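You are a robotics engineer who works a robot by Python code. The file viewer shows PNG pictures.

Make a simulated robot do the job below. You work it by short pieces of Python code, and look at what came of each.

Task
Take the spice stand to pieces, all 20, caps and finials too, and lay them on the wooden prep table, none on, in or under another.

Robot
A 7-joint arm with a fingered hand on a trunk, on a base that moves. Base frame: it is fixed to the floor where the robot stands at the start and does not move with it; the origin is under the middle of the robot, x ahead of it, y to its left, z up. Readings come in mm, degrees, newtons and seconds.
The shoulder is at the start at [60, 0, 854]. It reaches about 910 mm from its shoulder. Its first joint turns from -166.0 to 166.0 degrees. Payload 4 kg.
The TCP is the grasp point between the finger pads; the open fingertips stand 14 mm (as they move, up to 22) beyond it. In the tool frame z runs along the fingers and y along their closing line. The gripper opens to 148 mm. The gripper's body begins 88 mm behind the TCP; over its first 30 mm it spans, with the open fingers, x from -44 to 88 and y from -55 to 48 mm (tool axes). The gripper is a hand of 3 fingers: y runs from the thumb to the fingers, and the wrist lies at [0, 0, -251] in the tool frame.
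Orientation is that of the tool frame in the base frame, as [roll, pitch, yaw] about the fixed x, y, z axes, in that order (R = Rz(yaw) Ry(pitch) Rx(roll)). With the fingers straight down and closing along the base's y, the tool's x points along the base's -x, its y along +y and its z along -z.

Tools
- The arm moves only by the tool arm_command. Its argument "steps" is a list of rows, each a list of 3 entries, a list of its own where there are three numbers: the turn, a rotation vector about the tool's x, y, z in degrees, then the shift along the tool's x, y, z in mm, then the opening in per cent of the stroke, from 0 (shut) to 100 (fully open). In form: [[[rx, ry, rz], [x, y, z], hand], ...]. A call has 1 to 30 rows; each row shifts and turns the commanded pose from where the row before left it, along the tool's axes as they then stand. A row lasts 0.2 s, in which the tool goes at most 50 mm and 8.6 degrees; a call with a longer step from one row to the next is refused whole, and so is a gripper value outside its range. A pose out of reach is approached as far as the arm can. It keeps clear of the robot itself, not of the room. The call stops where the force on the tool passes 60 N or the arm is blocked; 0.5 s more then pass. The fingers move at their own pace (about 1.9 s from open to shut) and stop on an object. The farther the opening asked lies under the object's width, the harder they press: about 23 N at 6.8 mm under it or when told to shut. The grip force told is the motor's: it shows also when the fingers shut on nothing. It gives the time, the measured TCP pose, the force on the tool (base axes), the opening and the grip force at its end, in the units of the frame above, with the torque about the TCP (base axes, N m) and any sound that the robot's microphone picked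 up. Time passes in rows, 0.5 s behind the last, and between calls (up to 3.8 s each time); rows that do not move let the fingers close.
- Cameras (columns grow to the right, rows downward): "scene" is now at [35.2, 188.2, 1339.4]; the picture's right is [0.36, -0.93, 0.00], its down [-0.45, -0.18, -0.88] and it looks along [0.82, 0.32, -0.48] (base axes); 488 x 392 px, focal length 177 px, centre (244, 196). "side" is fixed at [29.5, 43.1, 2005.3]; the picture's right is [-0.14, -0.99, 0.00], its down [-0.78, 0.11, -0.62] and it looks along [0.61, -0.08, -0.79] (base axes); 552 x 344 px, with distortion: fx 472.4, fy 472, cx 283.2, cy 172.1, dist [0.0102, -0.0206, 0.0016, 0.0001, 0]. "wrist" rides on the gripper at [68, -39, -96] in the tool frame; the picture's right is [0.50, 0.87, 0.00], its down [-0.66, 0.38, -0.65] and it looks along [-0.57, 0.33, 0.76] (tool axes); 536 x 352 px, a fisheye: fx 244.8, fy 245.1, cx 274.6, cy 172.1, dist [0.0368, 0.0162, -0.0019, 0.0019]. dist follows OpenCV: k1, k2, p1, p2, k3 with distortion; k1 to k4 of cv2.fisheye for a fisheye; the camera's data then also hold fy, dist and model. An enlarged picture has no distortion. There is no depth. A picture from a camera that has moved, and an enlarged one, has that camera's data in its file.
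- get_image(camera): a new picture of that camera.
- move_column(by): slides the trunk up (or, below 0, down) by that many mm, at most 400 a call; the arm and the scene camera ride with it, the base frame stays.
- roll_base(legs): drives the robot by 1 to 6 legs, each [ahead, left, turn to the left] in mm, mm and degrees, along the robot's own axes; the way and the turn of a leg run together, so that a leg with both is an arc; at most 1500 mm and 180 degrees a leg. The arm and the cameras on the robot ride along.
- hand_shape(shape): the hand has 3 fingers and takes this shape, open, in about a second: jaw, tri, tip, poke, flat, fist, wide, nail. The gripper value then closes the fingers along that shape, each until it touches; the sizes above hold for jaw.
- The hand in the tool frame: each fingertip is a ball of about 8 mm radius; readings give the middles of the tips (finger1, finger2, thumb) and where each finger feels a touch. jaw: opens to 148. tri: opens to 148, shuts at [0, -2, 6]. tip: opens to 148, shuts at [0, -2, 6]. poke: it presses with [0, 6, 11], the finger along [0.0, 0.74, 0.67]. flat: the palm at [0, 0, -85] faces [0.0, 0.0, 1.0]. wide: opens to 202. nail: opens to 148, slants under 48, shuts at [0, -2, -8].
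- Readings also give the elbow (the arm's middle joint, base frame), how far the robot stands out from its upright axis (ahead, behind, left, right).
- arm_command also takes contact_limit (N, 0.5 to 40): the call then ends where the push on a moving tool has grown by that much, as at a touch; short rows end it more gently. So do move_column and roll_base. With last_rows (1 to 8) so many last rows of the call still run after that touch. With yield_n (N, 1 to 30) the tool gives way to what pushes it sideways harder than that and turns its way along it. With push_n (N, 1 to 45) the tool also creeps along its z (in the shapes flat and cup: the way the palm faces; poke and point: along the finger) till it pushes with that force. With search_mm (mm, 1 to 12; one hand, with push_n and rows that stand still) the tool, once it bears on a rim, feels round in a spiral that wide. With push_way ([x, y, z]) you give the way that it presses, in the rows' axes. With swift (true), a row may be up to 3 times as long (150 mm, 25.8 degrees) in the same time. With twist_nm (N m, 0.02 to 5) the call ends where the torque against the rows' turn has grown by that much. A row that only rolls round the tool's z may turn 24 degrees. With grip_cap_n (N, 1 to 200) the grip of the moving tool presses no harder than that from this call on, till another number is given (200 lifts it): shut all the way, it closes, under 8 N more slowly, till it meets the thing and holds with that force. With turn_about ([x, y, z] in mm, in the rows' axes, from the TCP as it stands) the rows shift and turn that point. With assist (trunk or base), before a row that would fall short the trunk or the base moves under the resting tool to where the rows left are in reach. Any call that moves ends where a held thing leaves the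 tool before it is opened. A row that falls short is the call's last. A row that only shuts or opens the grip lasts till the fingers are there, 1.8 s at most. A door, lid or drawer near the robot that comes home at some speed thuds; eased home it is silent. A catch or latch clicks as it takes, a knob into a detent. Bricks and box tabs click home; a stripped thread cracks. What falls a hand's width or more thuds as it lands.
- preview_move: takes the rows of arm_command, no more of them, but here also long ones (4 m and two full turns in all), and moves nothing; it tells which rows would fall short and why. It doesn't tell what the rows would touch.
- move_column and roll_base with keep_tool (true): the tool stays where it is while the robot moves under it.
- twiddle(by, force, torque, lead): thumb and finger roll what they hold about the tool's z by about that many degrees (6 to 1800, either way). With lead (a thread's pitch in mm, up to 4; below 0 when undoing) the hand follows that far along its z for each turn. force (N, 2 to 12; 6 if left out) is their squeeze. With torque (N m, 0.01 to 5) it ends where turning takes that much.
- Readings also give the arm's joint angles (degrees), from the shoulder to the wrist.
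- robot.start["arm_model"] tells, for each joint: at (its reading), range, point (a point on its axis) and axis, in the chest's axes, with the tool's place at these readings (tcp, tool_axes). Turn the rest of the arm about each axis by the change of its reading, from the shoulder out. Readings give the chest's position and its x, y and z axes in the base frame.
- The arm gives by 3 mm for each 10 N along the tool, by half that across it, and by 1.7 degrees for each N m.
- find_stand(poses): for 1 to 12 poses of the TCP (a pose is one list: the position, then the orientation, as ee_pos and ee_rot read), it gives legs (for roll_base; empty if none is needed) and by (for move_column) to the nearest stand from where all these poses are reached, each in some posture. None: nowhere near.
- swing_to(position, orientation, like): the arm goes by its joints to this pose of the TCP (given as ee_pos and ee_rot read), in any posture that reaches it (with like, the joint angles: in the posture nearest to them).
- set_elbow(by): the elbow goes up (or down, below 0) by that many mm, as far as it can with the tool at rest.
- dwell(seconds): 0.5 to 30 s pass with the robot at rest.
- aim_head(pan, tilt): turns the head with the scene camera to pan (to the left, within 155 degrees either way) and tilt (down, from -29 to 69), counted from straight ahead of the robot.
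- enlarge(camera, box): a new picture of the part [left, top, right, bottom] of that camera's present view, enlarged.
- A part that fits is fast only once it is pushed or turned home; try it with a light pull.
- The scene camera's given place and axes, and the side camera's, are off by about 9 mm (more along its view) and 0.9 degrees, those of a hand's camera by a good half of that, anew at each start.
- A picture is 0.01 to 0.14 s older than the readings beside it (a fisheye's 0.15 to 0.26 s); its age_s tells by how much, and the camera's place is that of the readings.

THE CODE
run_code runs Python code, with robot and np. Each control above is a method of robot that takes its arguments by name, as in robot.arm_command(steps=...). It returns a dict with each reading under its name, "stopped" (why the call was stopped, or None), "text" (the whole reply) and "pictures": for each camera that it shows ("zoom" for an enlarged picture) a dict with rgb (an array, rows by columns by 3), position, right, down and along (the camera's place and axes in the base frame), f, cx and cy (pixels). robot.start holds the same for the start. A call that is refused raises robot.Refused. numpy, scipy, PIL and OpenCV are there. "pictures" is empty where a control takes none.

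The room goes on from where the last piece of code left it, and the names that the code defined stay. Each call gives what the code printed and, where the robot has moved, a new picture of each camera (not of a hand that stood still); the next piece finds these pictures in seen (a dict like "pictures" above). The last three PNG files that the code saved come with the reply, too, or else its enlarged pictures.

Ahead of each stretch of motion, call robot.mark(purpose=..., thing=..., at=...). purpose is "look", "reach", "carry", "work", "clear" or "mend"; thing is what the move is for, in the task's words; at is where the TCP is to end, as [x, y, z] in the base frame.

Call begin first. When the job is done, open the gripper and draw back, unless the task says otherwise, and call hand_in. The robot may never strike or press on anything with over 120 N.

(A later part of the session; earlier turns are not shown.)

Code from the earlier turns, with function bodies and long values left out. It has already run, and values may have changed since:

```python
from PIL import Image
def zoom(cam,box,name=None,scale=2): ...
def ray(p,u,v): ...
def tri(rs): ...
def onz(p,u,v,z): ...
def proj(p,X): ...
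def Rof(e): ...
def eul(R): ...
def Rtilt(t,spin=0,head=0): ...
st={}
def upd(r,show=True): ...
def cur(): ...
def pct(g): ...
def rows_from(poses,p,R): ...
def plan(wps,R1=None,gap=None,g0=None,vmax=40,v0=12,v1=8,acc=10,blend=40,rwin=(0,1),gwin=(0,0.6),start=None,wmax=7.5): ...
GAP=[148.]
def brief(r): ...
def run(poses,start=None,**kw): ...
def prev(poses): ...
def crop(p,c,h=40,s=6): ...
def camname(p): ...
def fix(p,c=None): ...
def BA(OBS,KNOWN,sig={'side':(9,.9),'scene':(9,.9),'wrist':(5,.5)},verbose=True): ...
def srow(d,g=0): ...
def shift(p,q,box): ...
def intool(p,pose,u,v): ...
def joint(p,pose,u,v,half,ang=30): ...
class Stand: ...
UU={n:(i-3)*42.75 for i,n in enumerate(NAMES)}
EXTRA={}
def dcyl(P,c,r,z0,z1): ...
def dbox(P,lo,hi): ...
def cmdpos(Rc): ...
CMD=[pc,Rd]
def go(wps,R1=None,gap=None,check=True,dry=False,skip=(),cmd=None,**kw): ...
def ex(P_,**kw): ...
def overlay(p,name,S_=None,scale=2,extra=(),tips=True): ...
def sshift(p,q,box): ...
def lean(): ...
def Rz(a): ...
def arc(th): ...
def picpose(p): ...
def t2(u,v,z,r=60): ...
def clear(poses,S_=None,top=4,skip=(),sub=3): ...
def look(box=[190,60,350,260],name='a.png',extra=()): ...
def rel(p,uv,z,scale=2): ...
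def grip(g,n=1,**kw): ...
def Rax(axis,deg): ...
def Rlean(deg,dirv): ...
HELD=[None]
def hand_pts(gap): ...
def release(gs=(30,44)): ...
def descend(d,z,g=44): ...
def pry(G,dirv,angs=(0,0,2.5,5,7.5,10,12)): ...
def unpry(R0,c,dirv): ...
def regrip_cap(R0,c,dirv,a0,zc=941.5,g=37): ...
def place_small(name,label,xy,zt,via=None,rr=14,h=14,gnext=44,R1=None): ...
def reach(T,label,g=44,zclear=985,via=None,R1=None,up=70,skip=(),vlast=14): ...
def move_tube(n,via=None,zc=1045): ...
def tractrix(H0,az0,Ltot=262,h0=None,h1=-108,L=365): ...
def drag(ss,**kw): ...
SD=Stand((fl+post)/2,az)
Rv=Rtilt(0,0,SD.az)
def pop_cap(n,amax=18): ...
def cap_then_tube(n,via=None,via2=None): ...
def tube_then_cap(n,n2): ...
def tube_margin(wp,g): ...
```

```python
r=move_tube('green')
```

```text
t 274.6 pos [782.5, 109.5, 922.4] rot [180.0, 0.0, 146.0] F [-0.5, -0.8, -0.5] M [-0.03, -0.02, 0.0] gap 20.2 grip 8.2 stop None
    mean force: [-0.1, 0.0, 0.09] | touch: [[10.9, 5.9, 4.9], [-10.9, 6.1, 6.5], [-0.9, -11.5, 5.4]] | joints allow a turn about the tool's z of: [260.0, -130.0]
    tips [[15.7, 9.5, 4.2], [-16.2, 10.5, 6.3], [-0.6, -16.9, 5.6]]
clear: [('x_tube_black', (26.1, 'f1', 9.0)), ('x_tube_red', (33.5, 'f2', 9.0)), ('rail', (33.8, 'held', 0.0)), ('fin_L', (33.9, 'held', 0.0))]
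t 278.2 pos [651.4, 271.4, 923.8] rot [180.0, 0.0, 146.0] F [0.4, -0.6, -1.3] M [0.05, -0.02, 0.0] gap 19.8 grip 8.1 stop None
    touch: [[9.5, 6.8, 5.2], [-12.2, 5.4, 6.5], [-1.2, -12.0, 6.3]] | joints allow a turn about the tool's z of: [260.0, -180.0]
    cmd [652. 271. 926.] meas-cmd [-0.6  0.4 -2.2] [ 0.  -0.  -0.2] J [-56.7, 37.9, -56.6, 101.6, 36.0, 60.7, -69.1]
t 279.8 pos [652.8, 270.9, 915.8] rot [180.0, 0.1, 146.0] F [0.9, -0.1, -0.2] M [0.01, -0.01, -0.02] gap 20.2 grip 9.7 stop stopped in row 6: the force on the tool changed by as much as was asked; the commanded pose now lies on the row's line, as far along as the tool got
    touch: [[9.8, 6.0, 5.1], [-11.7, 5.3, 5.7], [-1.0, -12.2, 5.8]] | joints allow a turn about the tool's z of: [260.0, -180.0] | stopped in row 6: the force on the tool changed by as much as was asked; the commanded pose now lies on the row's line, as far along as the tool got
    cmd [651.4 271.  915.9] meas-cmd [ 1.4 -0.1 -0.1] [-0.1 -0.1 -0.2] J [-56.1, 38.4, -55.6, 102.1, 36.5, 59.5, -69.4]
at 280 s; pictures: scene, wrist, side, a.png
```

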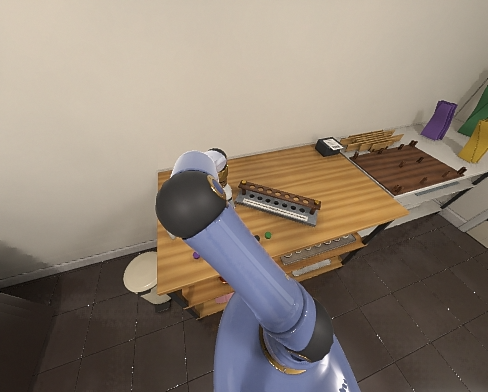

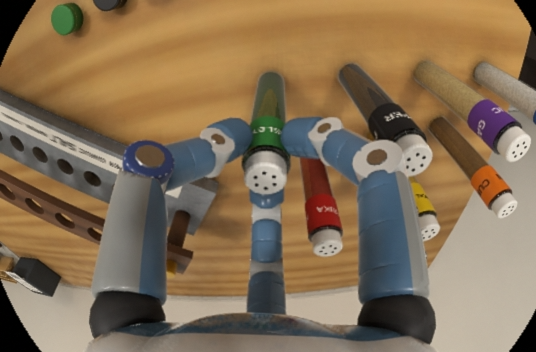

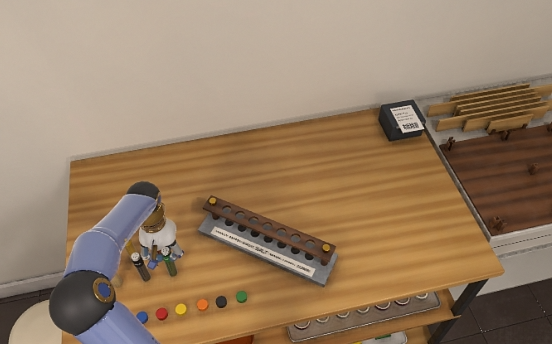

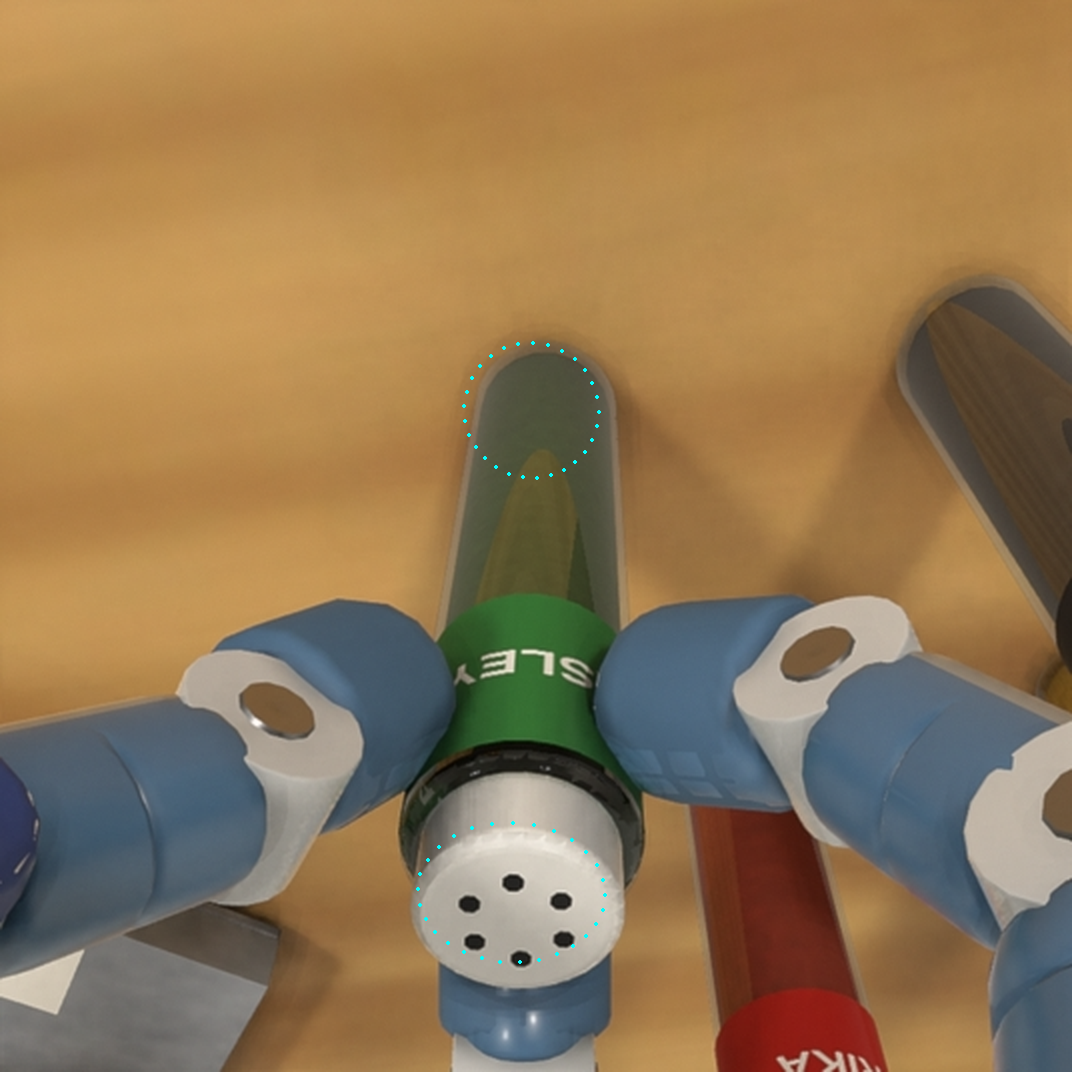

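```python
p=robot.get_image(camera='side')['pictures']['side']; Image.fromarray(p['rgb']).resize((1104,688),Image.LANCZOS).save('a.png')
p=robot.get_image(camera='scene')['pictures']['scene']; Image.fromarray(p['rgb']).resize((976,784),Image.LANCZOS).save('b.png')
p=robot.get_image(camera='wrist')['pictures']['wrist']; Image.fromarray(p['rgb']).resize((1072,704),Image.LANCZOS).save('c.png')
```

```text
at 280 s; pictures: a.png, b.png, c.png
```

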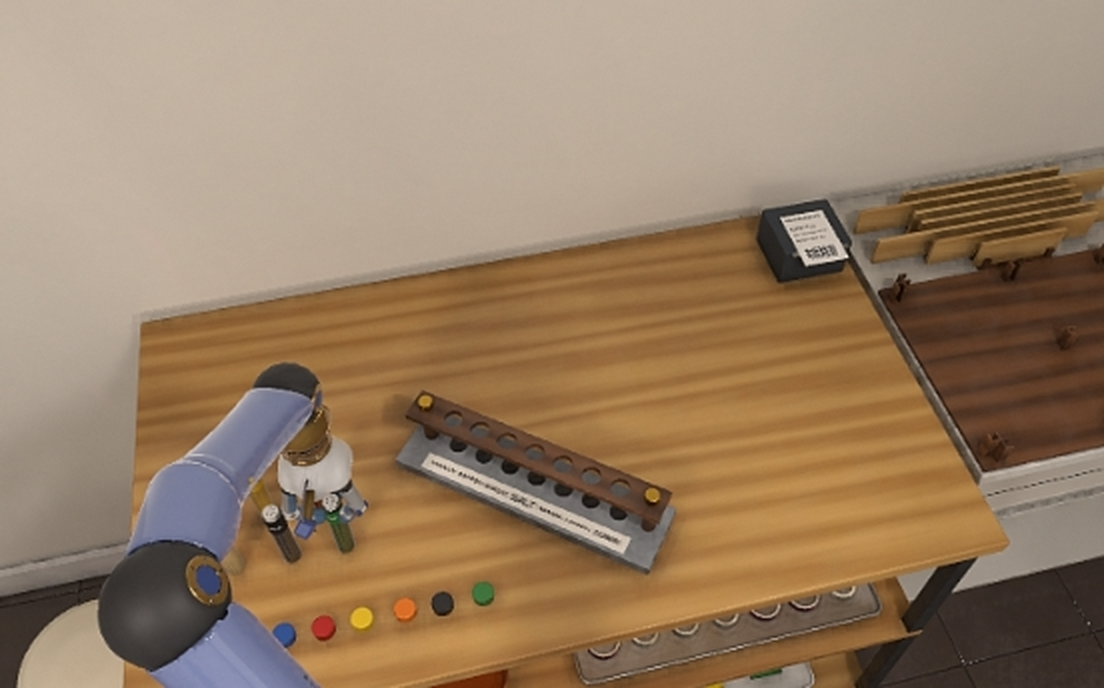

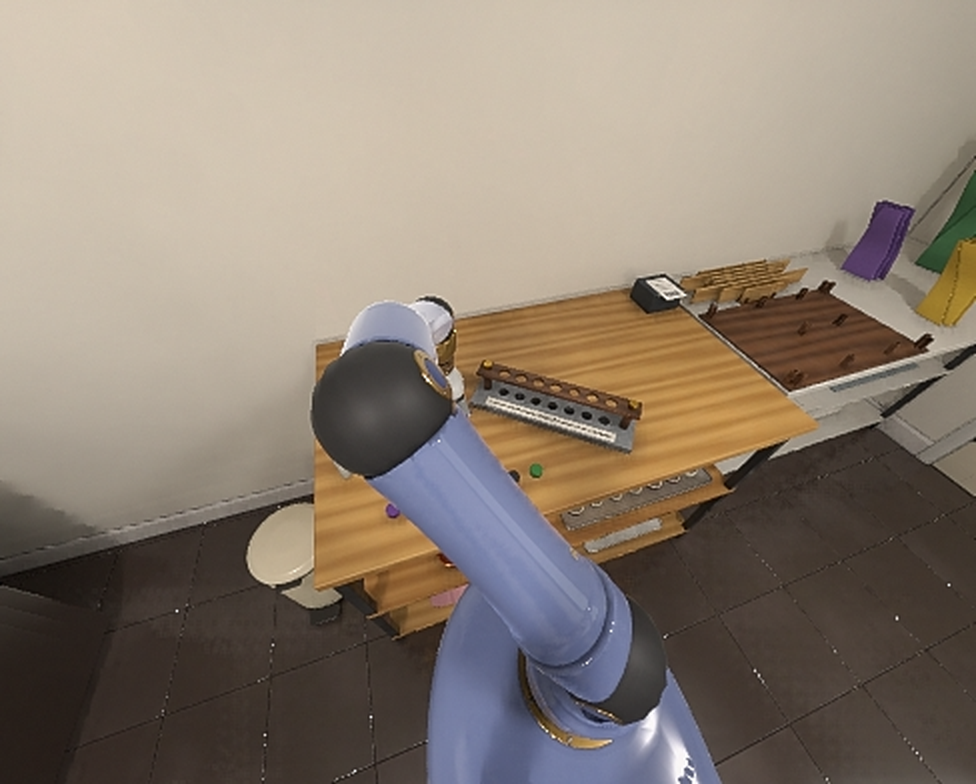

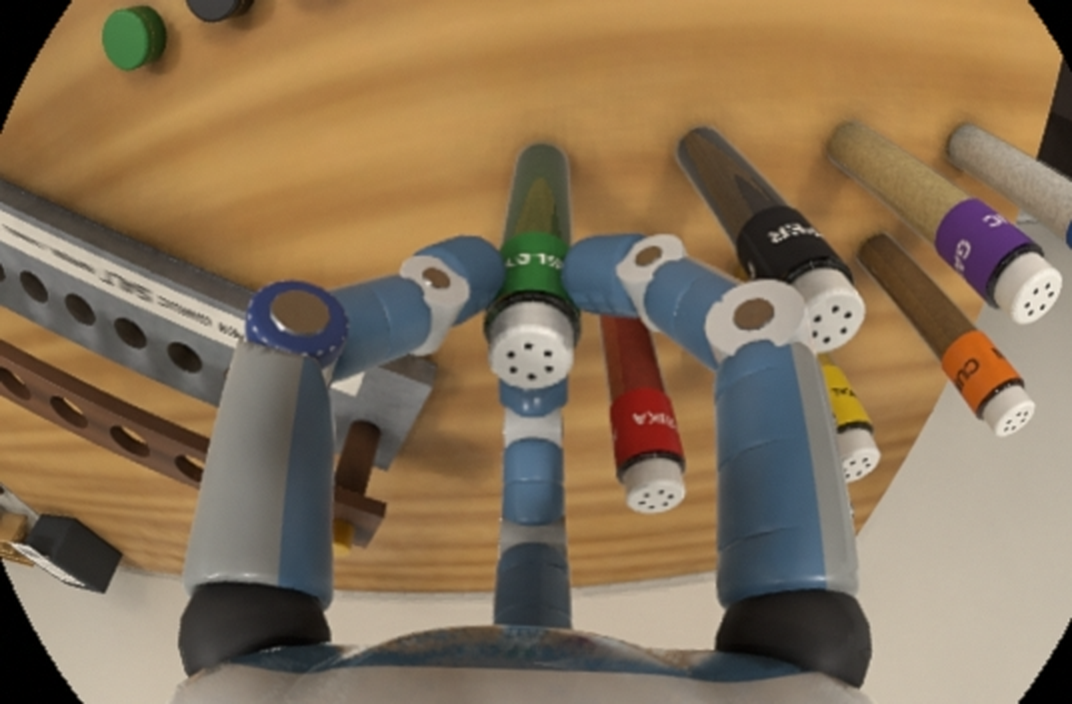

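```python
p=zoom('side',[190,185,250,235]); overlay(p,'a.png',tips=False)
p=zoom('side',[295,230,355,290]); overlay(p,'b.png',tips=False)
p=zoom('wrist',[140,190,240,290],'c.png')
```

```text
at 280 s; pictures: a.png, b.png, c.png
```

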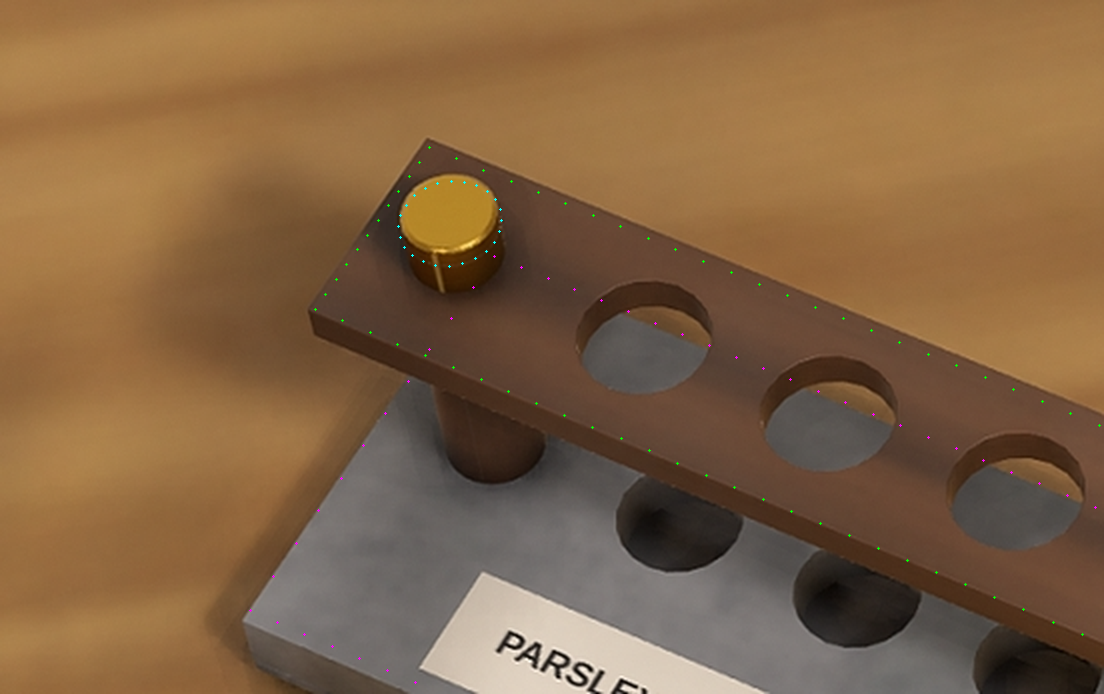

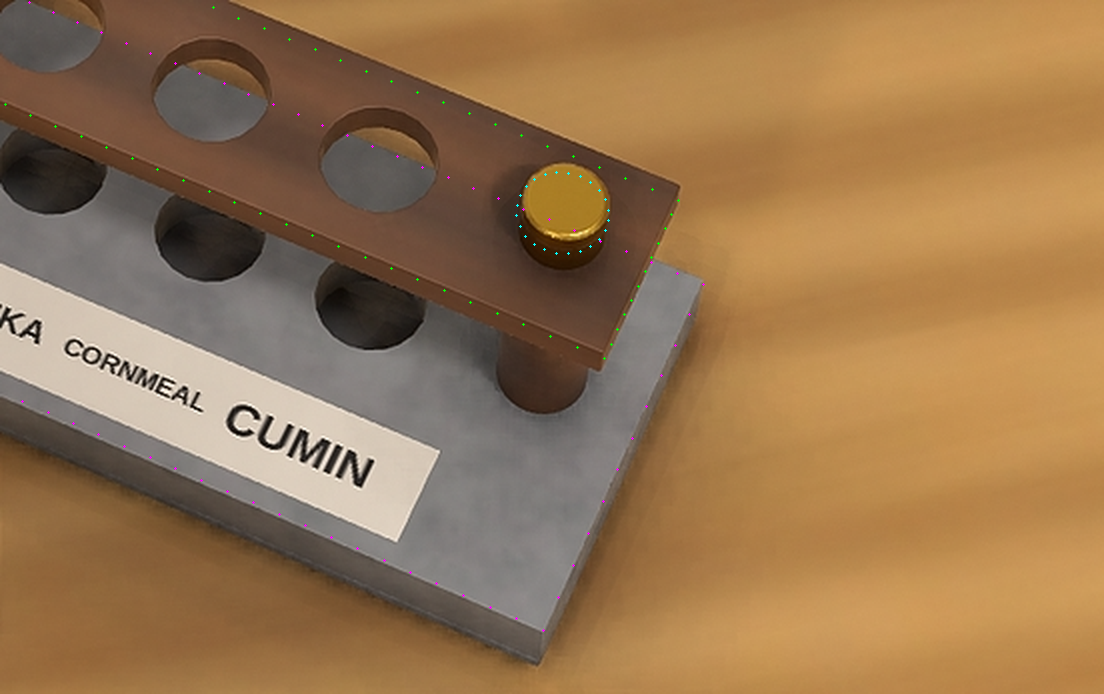

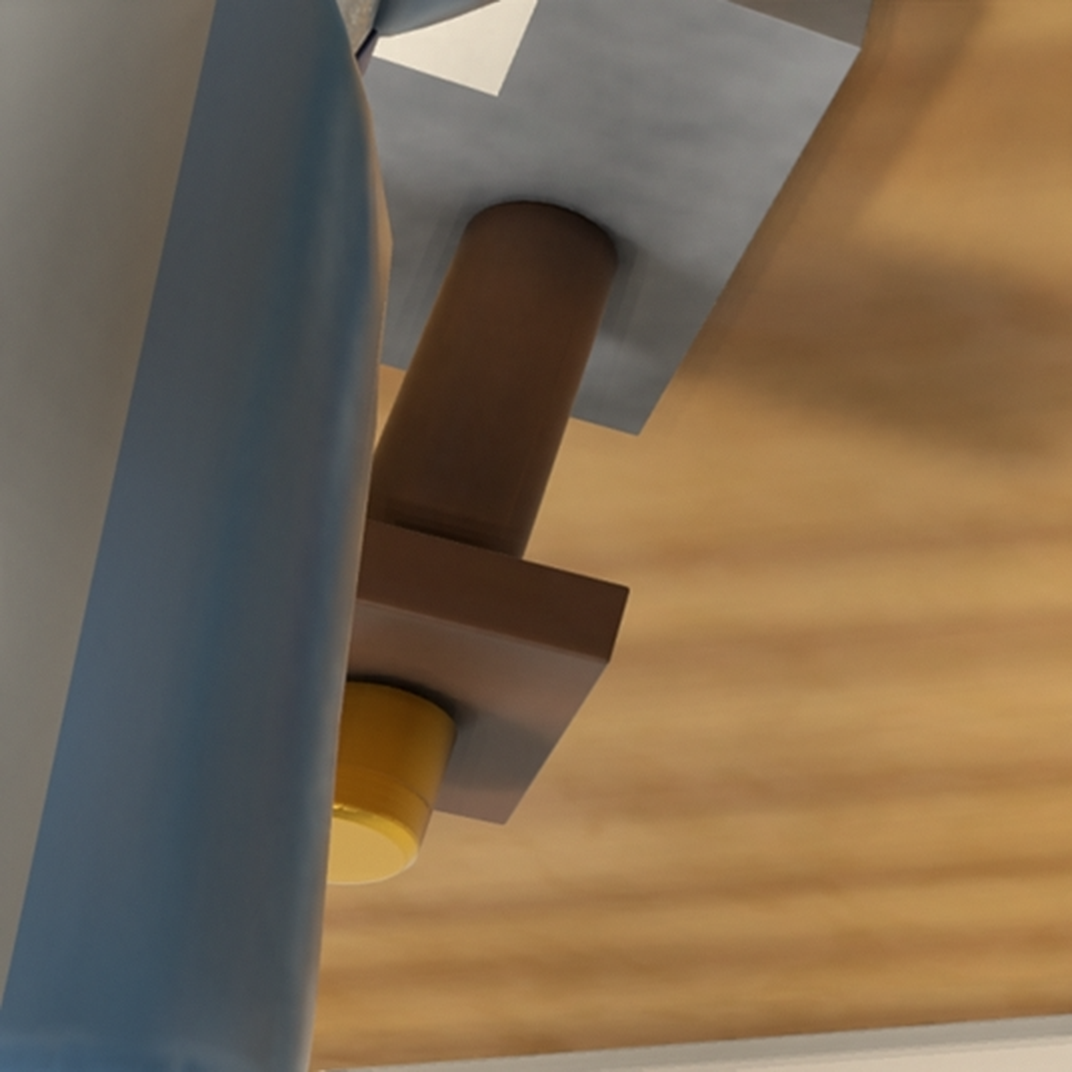

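```python
robot.mark(purpose='clear',thing='parsley tube',at=[652.,271.,985.])
r=release(); EXTRA['tube_green']=(np.array(r['ee_pos'][:2]),13,130)
T=SD.w(UU['L']+1.0,0.5,932)
print(T)
p=CMD[0]
P_=plan([p+[0,0,62],[T[0],T[1],975],[T[0],T[1],932]],Rv,44,start=CMD,blend=32,vmax=42,v0=9,v1=9)
print(clear(P_[1:]), robot.preview_move(steps=rows_from(P_,*CMD)[:30])['text'].split('\n')[0])
m=clear(P_[1:]); assert m>3
robot.mark(purpose='reach',thing='left finial',at=[float(T[0]),float(T[1]),905.5])
r=ex(P_)
p=look()
```

```text
t 281.6 pos [651.7, 271.8, 914.4] rot [180.0, 0.1, 146.0] F [-0.3, -0.6, -0.5] M [-0.01, 0.02, -0.06] gap 43.5 grip 0.1 stop None
    mean force: [-0.09, -0.07, 0.21] | joints allow a turn about the tool's z of: [260.0, -180.0]
[808.5 145.9 932. ]
clear: [('x_tube_green', (13.1, 'f1', 0.0)), ('fin_L', (19.6, 'th', 8.0)), ('rail', (27.0, 'th', 8.0)), ('x_tube_black', (29.9, 'f1', 0.0))]
13.1 every row is in reach
clear: [('x_tube_green', (13.1, 'f1', 0.0)), ('fin_L', (19.6, 'th', 8.0)), ('rail', (27.0, 'th', 8.0)), ('x_tube_black', (29.9, 'f1', 0.0))]
t 284.1 pos [807.2, 146.5, 931.2] rot [180.0, 0.0, 146.0] F [0.0, 0.3, -0.3] M [0.01, 0.03, 0.0] gap 43.5 grip 0.0 stop None
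    joints allow a turn about the tool's z of: [250.0, -110.0]
    cmd [808.5 145.9 932. ] meas-cmd [-1.3  0.6 -0.8] [ 0.  -0.  -0.2] J [-21.8, 57.4, -49.8, 58.7, 40.9, 79.3, -75.9]
pic pose [808.  145.6 932.7] local [173.9   0.3 932.7]
at 284 s; pictures: scene, wrist, side, a.png
```

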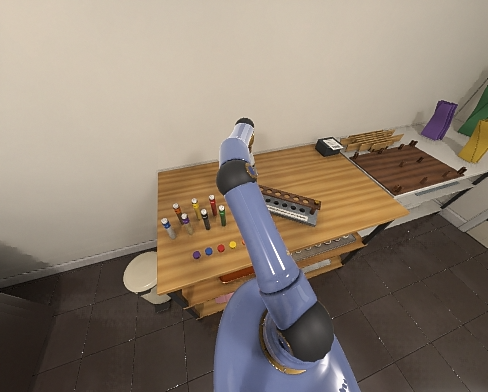

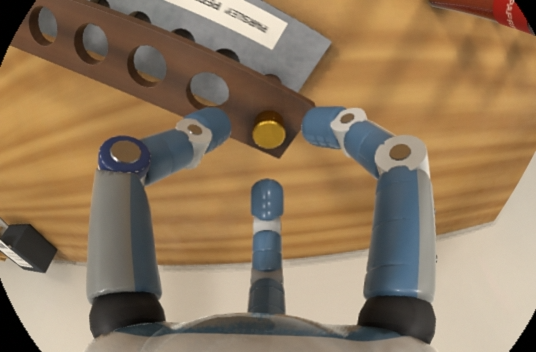

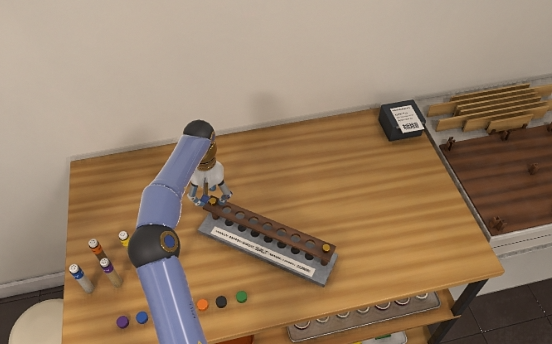

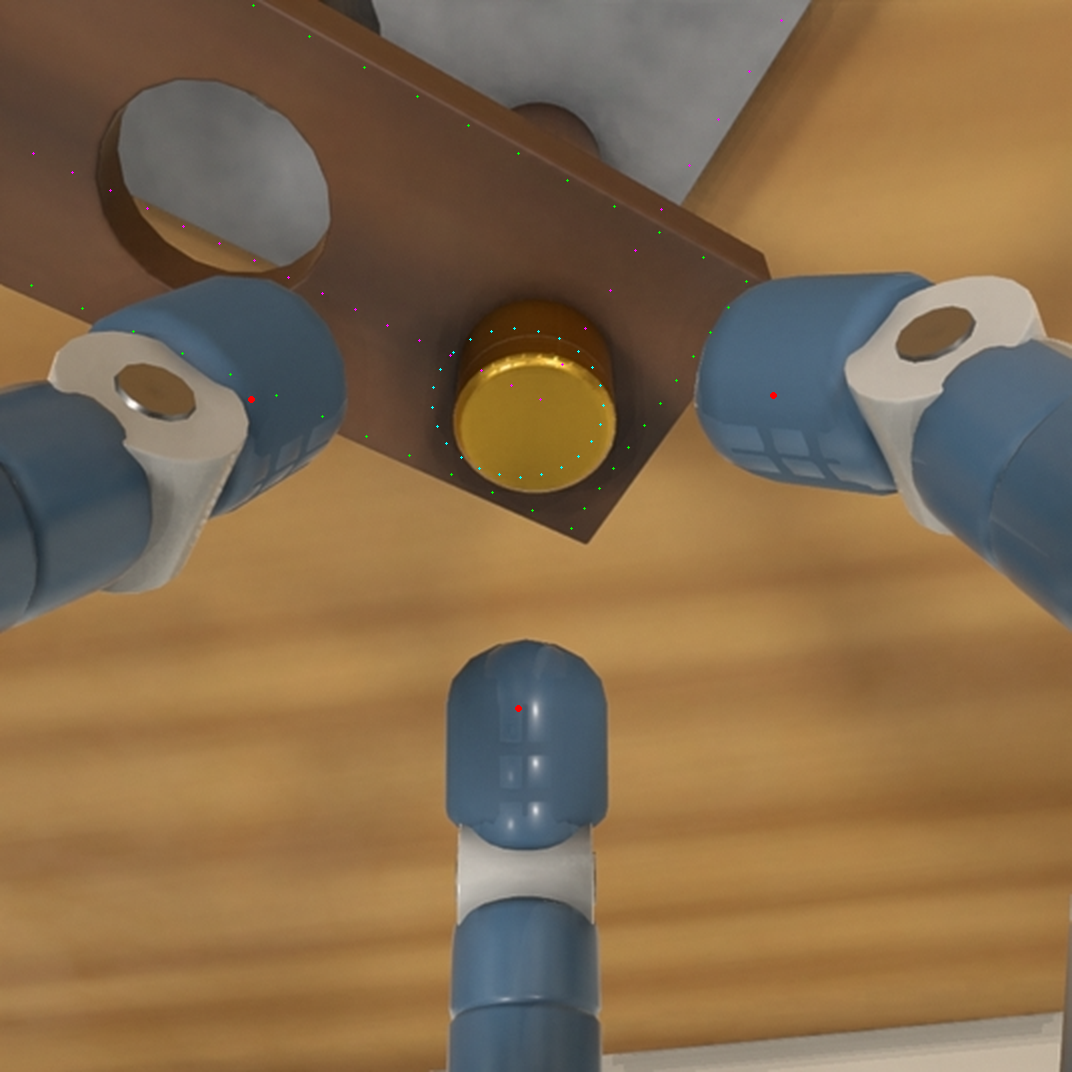

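```python
for z in (905,906.5,908): d=rel(p,(535,422),z)
q=fix(p)
# diameter and base rim
a=onz(q,454/2,422/2,906); b=onz(q,616/2,422/2,906); print(np.linalg.norm(a-b))
for z in (890,891,892): print(z, SD.l(onz(q,535/2,300/2,z)), SD.l(onz(q,587/2,543/2,z)), SD.l(onz(q,770/2,281/2,z)))
print(st['fingertips'])
```

```text
thing [809.6 147.3 905. ] [176.2   0.7 905. ] rel [  1.6   1.7 -27.7]
thing [808.6 147.4 906.5] [175.7  -0.2 906.5] rel [  0.7   1.8 -26.2]
thing [807.7 147.5 908. ] [175.3  -1.  908. ] rel [ -0.3   1.9 -24.7]
19.87663236227912
890 [171.8  -7.  890. ] [197.4  23.7 890. ] [196.5 -24.  890. ]
891 [171.5  -7.5 891. ] [197.  23. 891.] [196.1 -24.3 891. ]
892 [171.3  -7.9 892. ] [196.6  22.4 892. ] [195.7 -24.6 892. ]
[[26.5, 15.0, 5.6], [-25.8, 14.6, 6.0], [-0.6, -30.2, 6.1]]
at 284 s; pictures: none, as the robot has not moved
```

```python
G=descend((1.0,1.7),906.2,44)
r=grip(0,grip_cap_n=200)
robot.mark(purpose='work',thing='left finial',at=[float(G[0]),float(G[1]),916.])
P_=[(G+[0,0,dz],Rv,0) for dz in (2,4.5,7.5,10)]
r=ex(P_)
p=look()
```

```text
t 284.9 pos [809.9, 147.3, 908.3] rot [180.0, 0.0, 146.0] F [-1.0, -0.4, 2.3] M [-0.02, 0.0, -0.02] gap 43.5 grip 0.1 stop None
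    touch: [-, [-23.9, 18.0, 14.4], [1.7, -32.1, 14.8]] | joints allow a turn about the tool's z of: [260.0, -110.0]
    cmd [809.5 147.6 906.2] meas-cmd [ 0.4 -0.3  2.1] [ 0.  -0.  -0.2] J [-21.9, 58.9, -48.6, 60.1, 41.4, 76.5, -76.1]
t 285.6 pos [809.6, 147.1, 908.5] rot [179.9, 0.0, 146.0] F [-0.8, -0.1, 2.2] M [0.01, 0.03, -0.01] gap 27.1 grip 0.2 stop None
    mean force: [0.06, -0.08, 2.07] | touch: [[18.1, 11.0, 14.7], -, [0.0, -23.0, 14.5]] | joints allow a turn about the tool's z of: [260.0, -110.0]
    tips [[21.3, 11.7, 6.0], [-20.5, 11.4, 5.4], [-0.7, -20.9, 6.3]]
t 286.9 pos [809.5, 147.5, 915.8] rot [180.0, 0.0, 146.0] F [-0.5, 0.3, -0.2] M [-0.03, -0.01, 0.0] gap 14.8 grip 23.0 stop None
    touch: [[7.6, 5.7, 5.4], [-9.1, 5.4, 4.9], [0.0, -8.8, 4.9]] | joints allow a turn about the tool's z of: [250.0, -110.0]
    cmd [809.5 147.6 916.2] meas-cmd [ 0.  -0.1 -0.4] [ 0.  -0.  -0.2] J [-21.8, 58.3, -48.6, 59.4, 40.9, 77.5, -75.7]
pic pose [810.6 147.5 916.6] local [176.9   1.4 916.6]
at 287 s; pictures: scene, wrist, side, a.png
```

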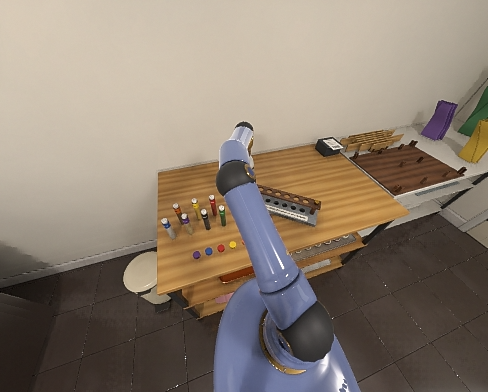

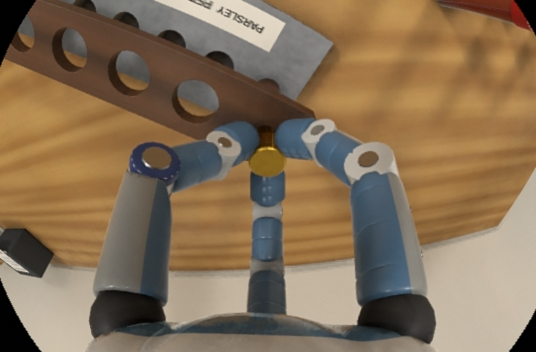

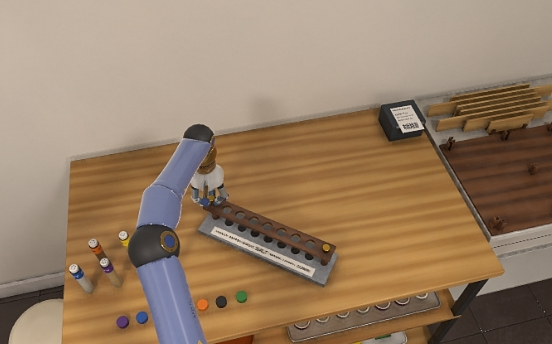

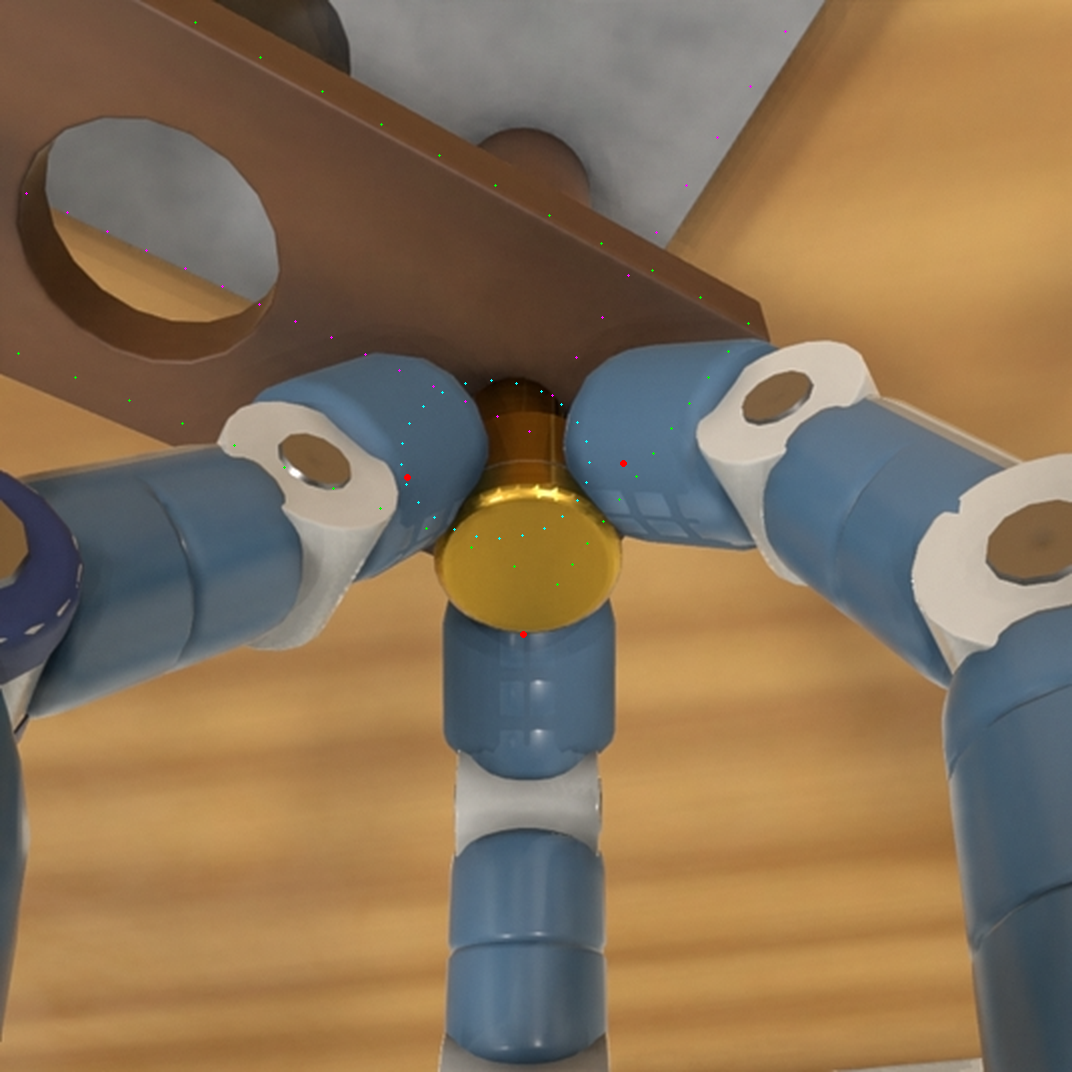

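```python
q=fix(p)
for z in (915,917,919,921):
    a=onz(q,436/2,562/2,z); b=onz(q,621/2,562/2,z); print(z,np.linalg.norm(a-b),SD.l((a+b)/2))
for z in (891,893,895,897,900): print(z, SD.l(onz(q,767/2,340/2,z)), SD.l(onz(q,150/2,238/2,z)))
p2=zoom('wrist',[235,105,305,175],'a.png')
p3=zoom('side',[190,180,250,230]); overlay(p3,'b.png',tips=False)
p4=zoom('scene',[240,160,330,230],'c.png')
```

```text
915 19.95268285469304 [179.4   3.1 915. ]
917 19.557959590107675 [178.7   1.7 917. ]
919 19.163236325522252 [178.    0.3 919. ]
921 18.768513060936858 [177.2  -1.2 921. ]
891 [196.7 -22.2 891. ] [130.9   0.6 891. ]
893 [195.8 -22.9 893. ] [131.1  -0.5 893. ]
895 [195.  -23.7 895. ] [131.3  -1.6 895. ]
897 [194.1 -24.4 897. ] [131.5  -2.7 897. ]
900 [192.8 -25.6 900. ] [131.7  -4.4 900. ]
at 287 s; pictures: a.png, b.png, c.png
```

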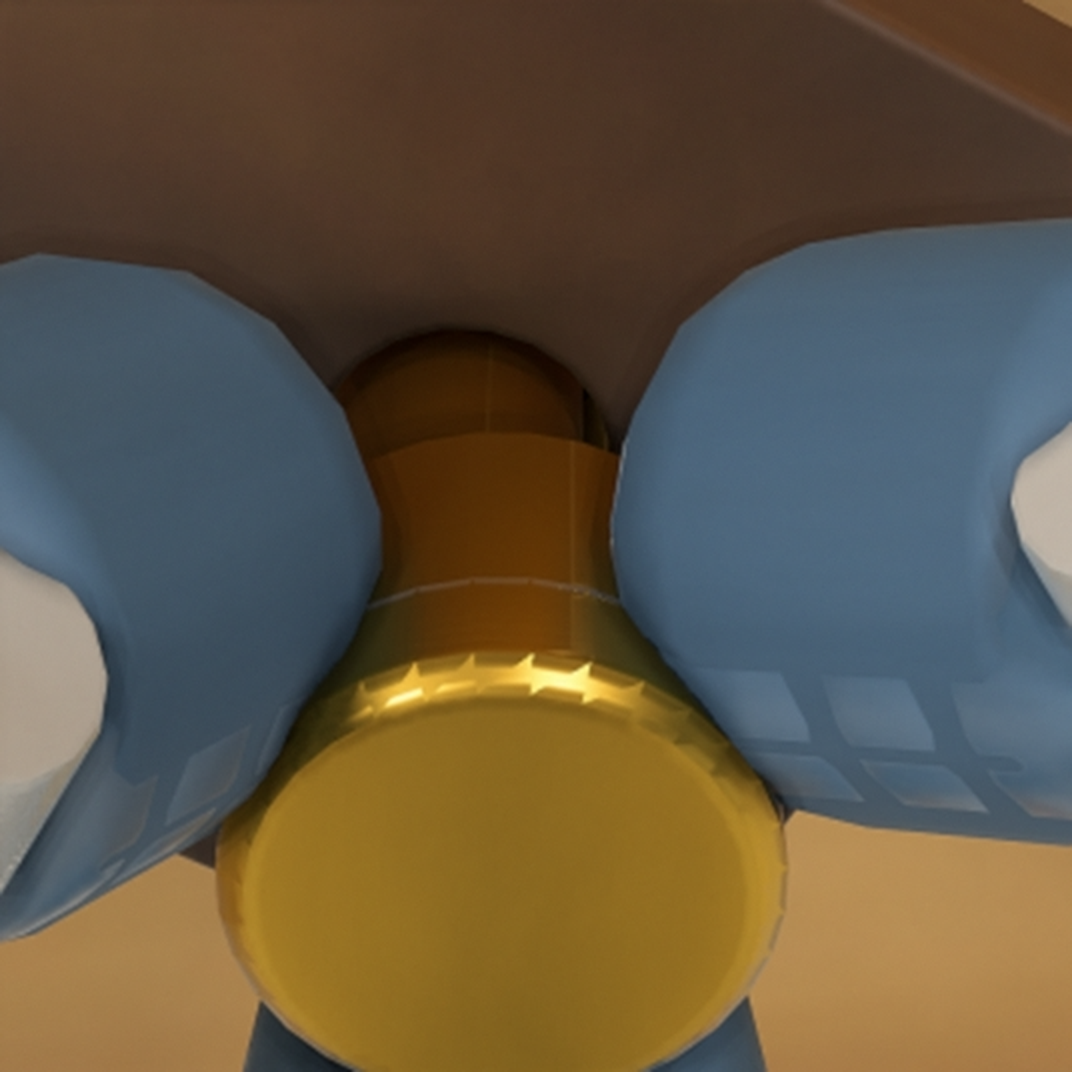

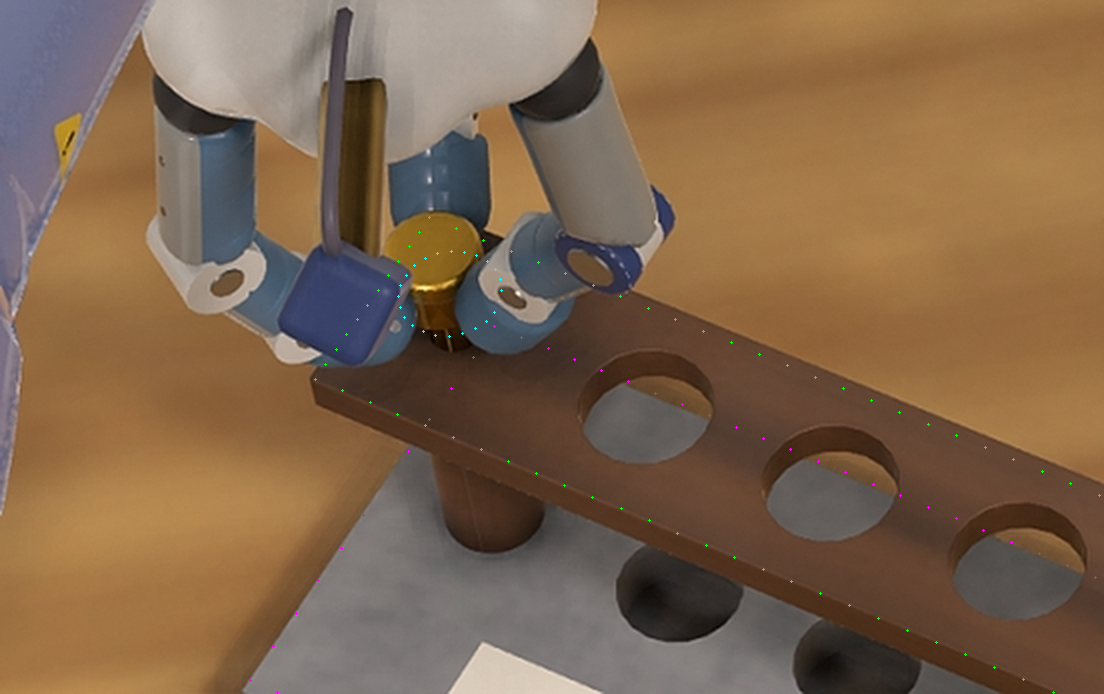

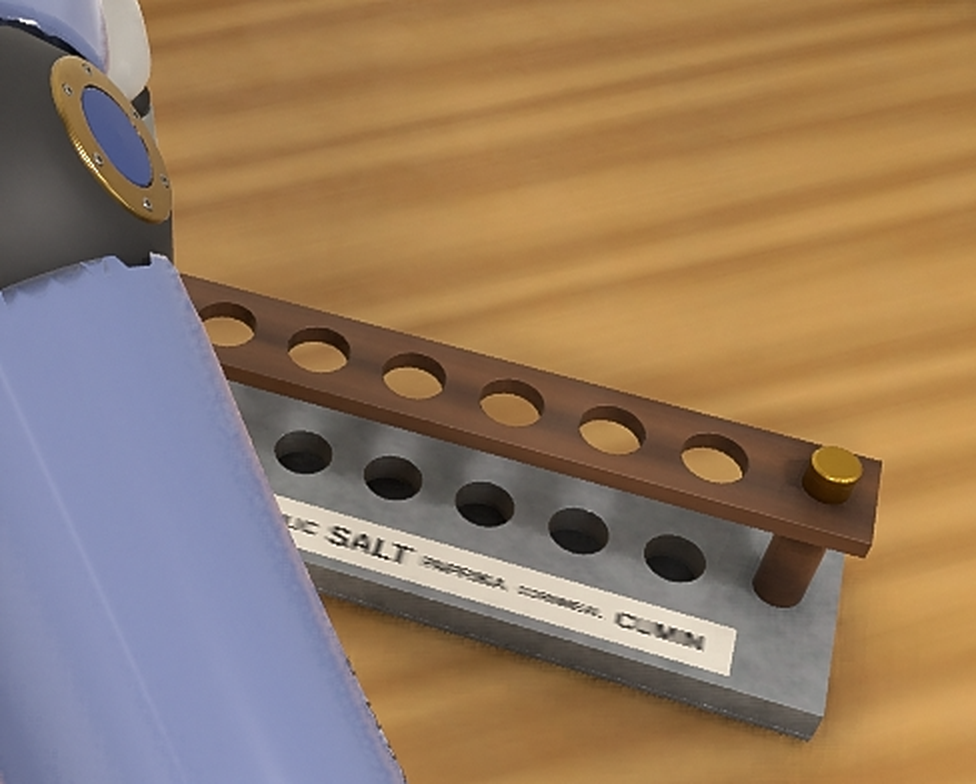

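```python
SD.off.add('fin_L'); HELD[0]=None
p0=CMD[0].copy()
xy=(668,168)
via=[p0+[0,0,26],[735,160,925]]
P_=plan(via+[[xy[0],xy[1],885],[xy[0],xy[1],826]],None,0,start=CMD,blend=45,vmax=42,v0=10,v1=7)
print(clear(P_[1:],skip=('table',))); print([np.round(q[0]) for q in P_])
```

```text
clear: [('rail', (28.0, 'f2', 0.3)), ('base', (39.9, 'f2', 6.0)), ('post_L', (41.0, 'f2', 0.0)), ('x_tube_green', (42.6, 'palm', 6.0))]
28.0
[array([805., 148., 930.]), array([783., 152., 935.]), array([750., 157., 927.]), array([713., 163., 911.]), array([682., 166., 887.]), array([670., 168., 859.]), array([668., 168., 838.]), array([668., 168., 826.])]
at 287 s; pictures: none, as the robot has not moved
```

```python
zt=816.5
robot.mark(purpose='carry',thing='left finial',at=[float(xy[0]),float(xy[1]),zt])
P_=plan([p0+[0,0,30],[735,160,932],[xy[0],xy[1],885],[xy[0],xy[1],zt+9]],None,0,start=CMD,blend=[20,45,45,45],vmax=42,v0=6,v1=7)
P_+=[(np.array([xy[0],xy[1],zt+dz]),P_[-1][1],0) for dz in (4,1,0)]
print([np.round(q[0]) for q in P_]); assert clear(P_[1:],skip=('table',))>4
r=ex(P_)
p=look()
```

```text
[array([809., 148., 926.]), array([801., 149., 942.]), array([774., 153., 939.]), array([739., 159., 929.]), array([704., 164., 911.]), array([679., 167., 884.]), array([669., 168., 857.]), array([668., 168., 837.]), array([668., 168., 826.]), array([668., 168., 820.]), array([668., 168., 818.]), array([668., 168., 816.])]
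clear: [('rail', (33.2, 'f2', 1.3)), ('base', (35.3, 'f2', 10.0)), ('x_tube_green', (42.6, 'palm', 10.0)), ('post_L', (45.8, 'f2', 0.7))]
t 289.7 pos [668.2, 168.4, 816.3] rot [180.0, 0.1, 146.0] F [0.2, -0.1, -1.2] M [-0.02, -0.02, -0.01] gap 14.8 grip 22.7 stop None
    touch: [[7.4, 5.3, 5.6], [-8.7, 4.9, 4.5], [0.6, -9.1, 5.2]] | joints allow a turn about the tool's z of: [280.0, -170.0]
    cmd [668.  168.  816.5] meas-cmd [ 0.2  0.4 -0.2] [-0.1 -0.1 -0.2] J [-37.1, 47.2, -46.6, 105.3, 45.6, 48.2, -88.9]
pic pose [668.6 169.1 817.7] local [ 116.8 -129.1  817.7]
at 290 s; pictures: scene, wrist, side, a.png
```

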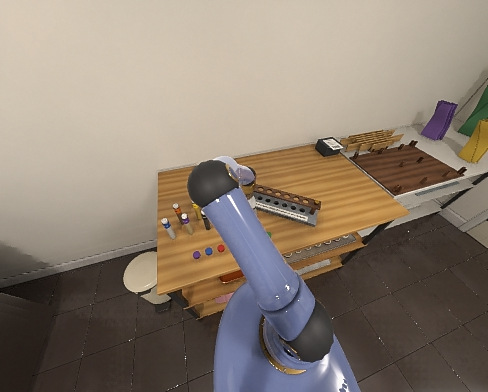

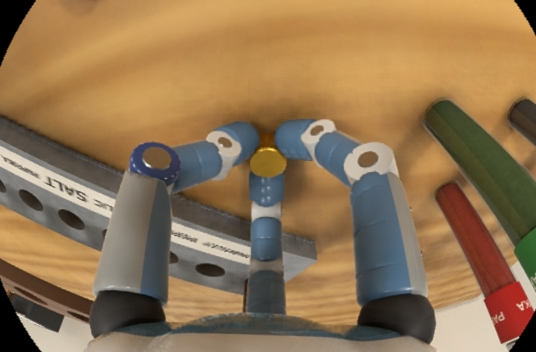

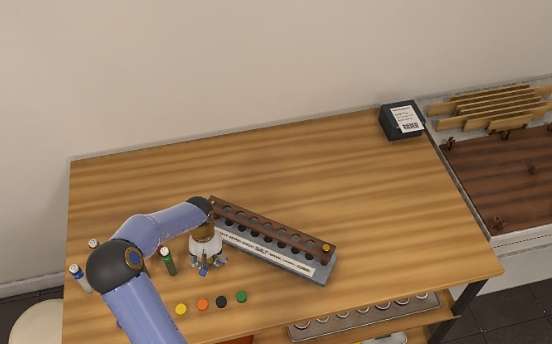

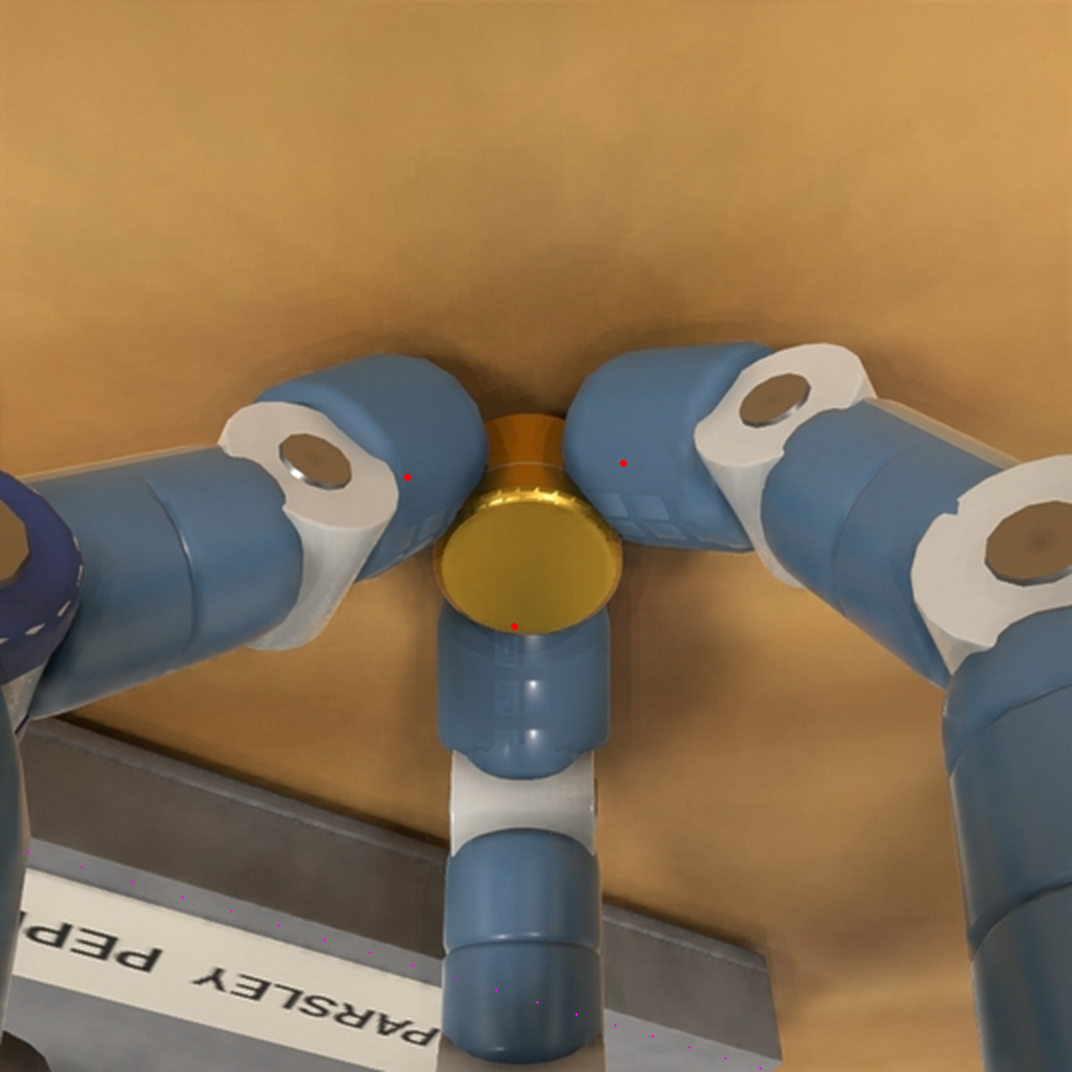

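```python
robot.mark(purpose='clear',thing='left finial',at=[668.,168.,880.])
r=ex([(CMD[0]+[0,0,-1.0],CMD[1],30),(CMD[0]+[0,0,-1.0],CMD[1],44)]); GAP[0]=44
EXTRA['fin_Lx']=(np.array([668.,168.]),10,15)
T=SD.w(UU['R']+1.0,0.5,932)
robot.mark(purpose='reach',thing='right finial',at=[float(T[0]),float(T[1]),909.])
p0=CMD[0].copy()
P_=plan([p0+[0,0,60],[645,30,945],[T[0],T[1],965],[T[0],T[1],932]],Rv,44,start=CMD,blend=45,vmax=44,v0=6,v1=9)
m=clear(P_[1:]); t=robot.preview_move(steps=rows_from(P_,*CMD)[:30])['text'].split('\n')[0]; print(t); assert m>3 and 'every row' in t
r=ex(P_)
p=look()
```

```text
t 291.0 pos [667.6, 168.8, 816.5] rot [180.0, 0.1, 146.0] F [0.3, -0.1, 0.3] M [-0.01, 0.03, -0.01] gap 44.7 grip 0.0 stop None
    joints allow a turn about the tool's z of: [280.0, -170.0]
    cmd [668.  168.  815.5] meas-cmd [-0.4  0.8  1. ] [-0.1 -0.1 -0.2] J [-37.0, 47.2, -46.5, 105.5, 45.7, 48.0, -89.0]
clear: [('fin_R', (19.6, 'th', 11.0)), ('x_fin_Lx', (21.6, 'f1', 0.0)), ('rail', (27.1, 'f1', 11.0)), ('table', (29.5, 'f1', 0.0))]
every row is in reach
t 294.0 pos [616.0, -143.1, 930.2] rot [179.9, 0.0, 146.0] F [-0.5, -0.1, -0.3] M [0.0, -0.02, -0.01] gap 44.8 grip 0.2 stop None
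    joints allow a turn about the tool's z of: [310.0, -120.0]
    cmd [ 617.6 -143.7  932. ] meas-cmd [-1.6  0.6 -1.8] [ 0.1 -0.1 -0.2] J [0.2, 42.6, -53.6, 90.7, 36.8, 65.8, -118.3]
pic pose [ 615.5 -142.1  931.1] local [-172.3   -2.2  931.1]
at 294 s; pictures: scene, wrist, side, a.png
```

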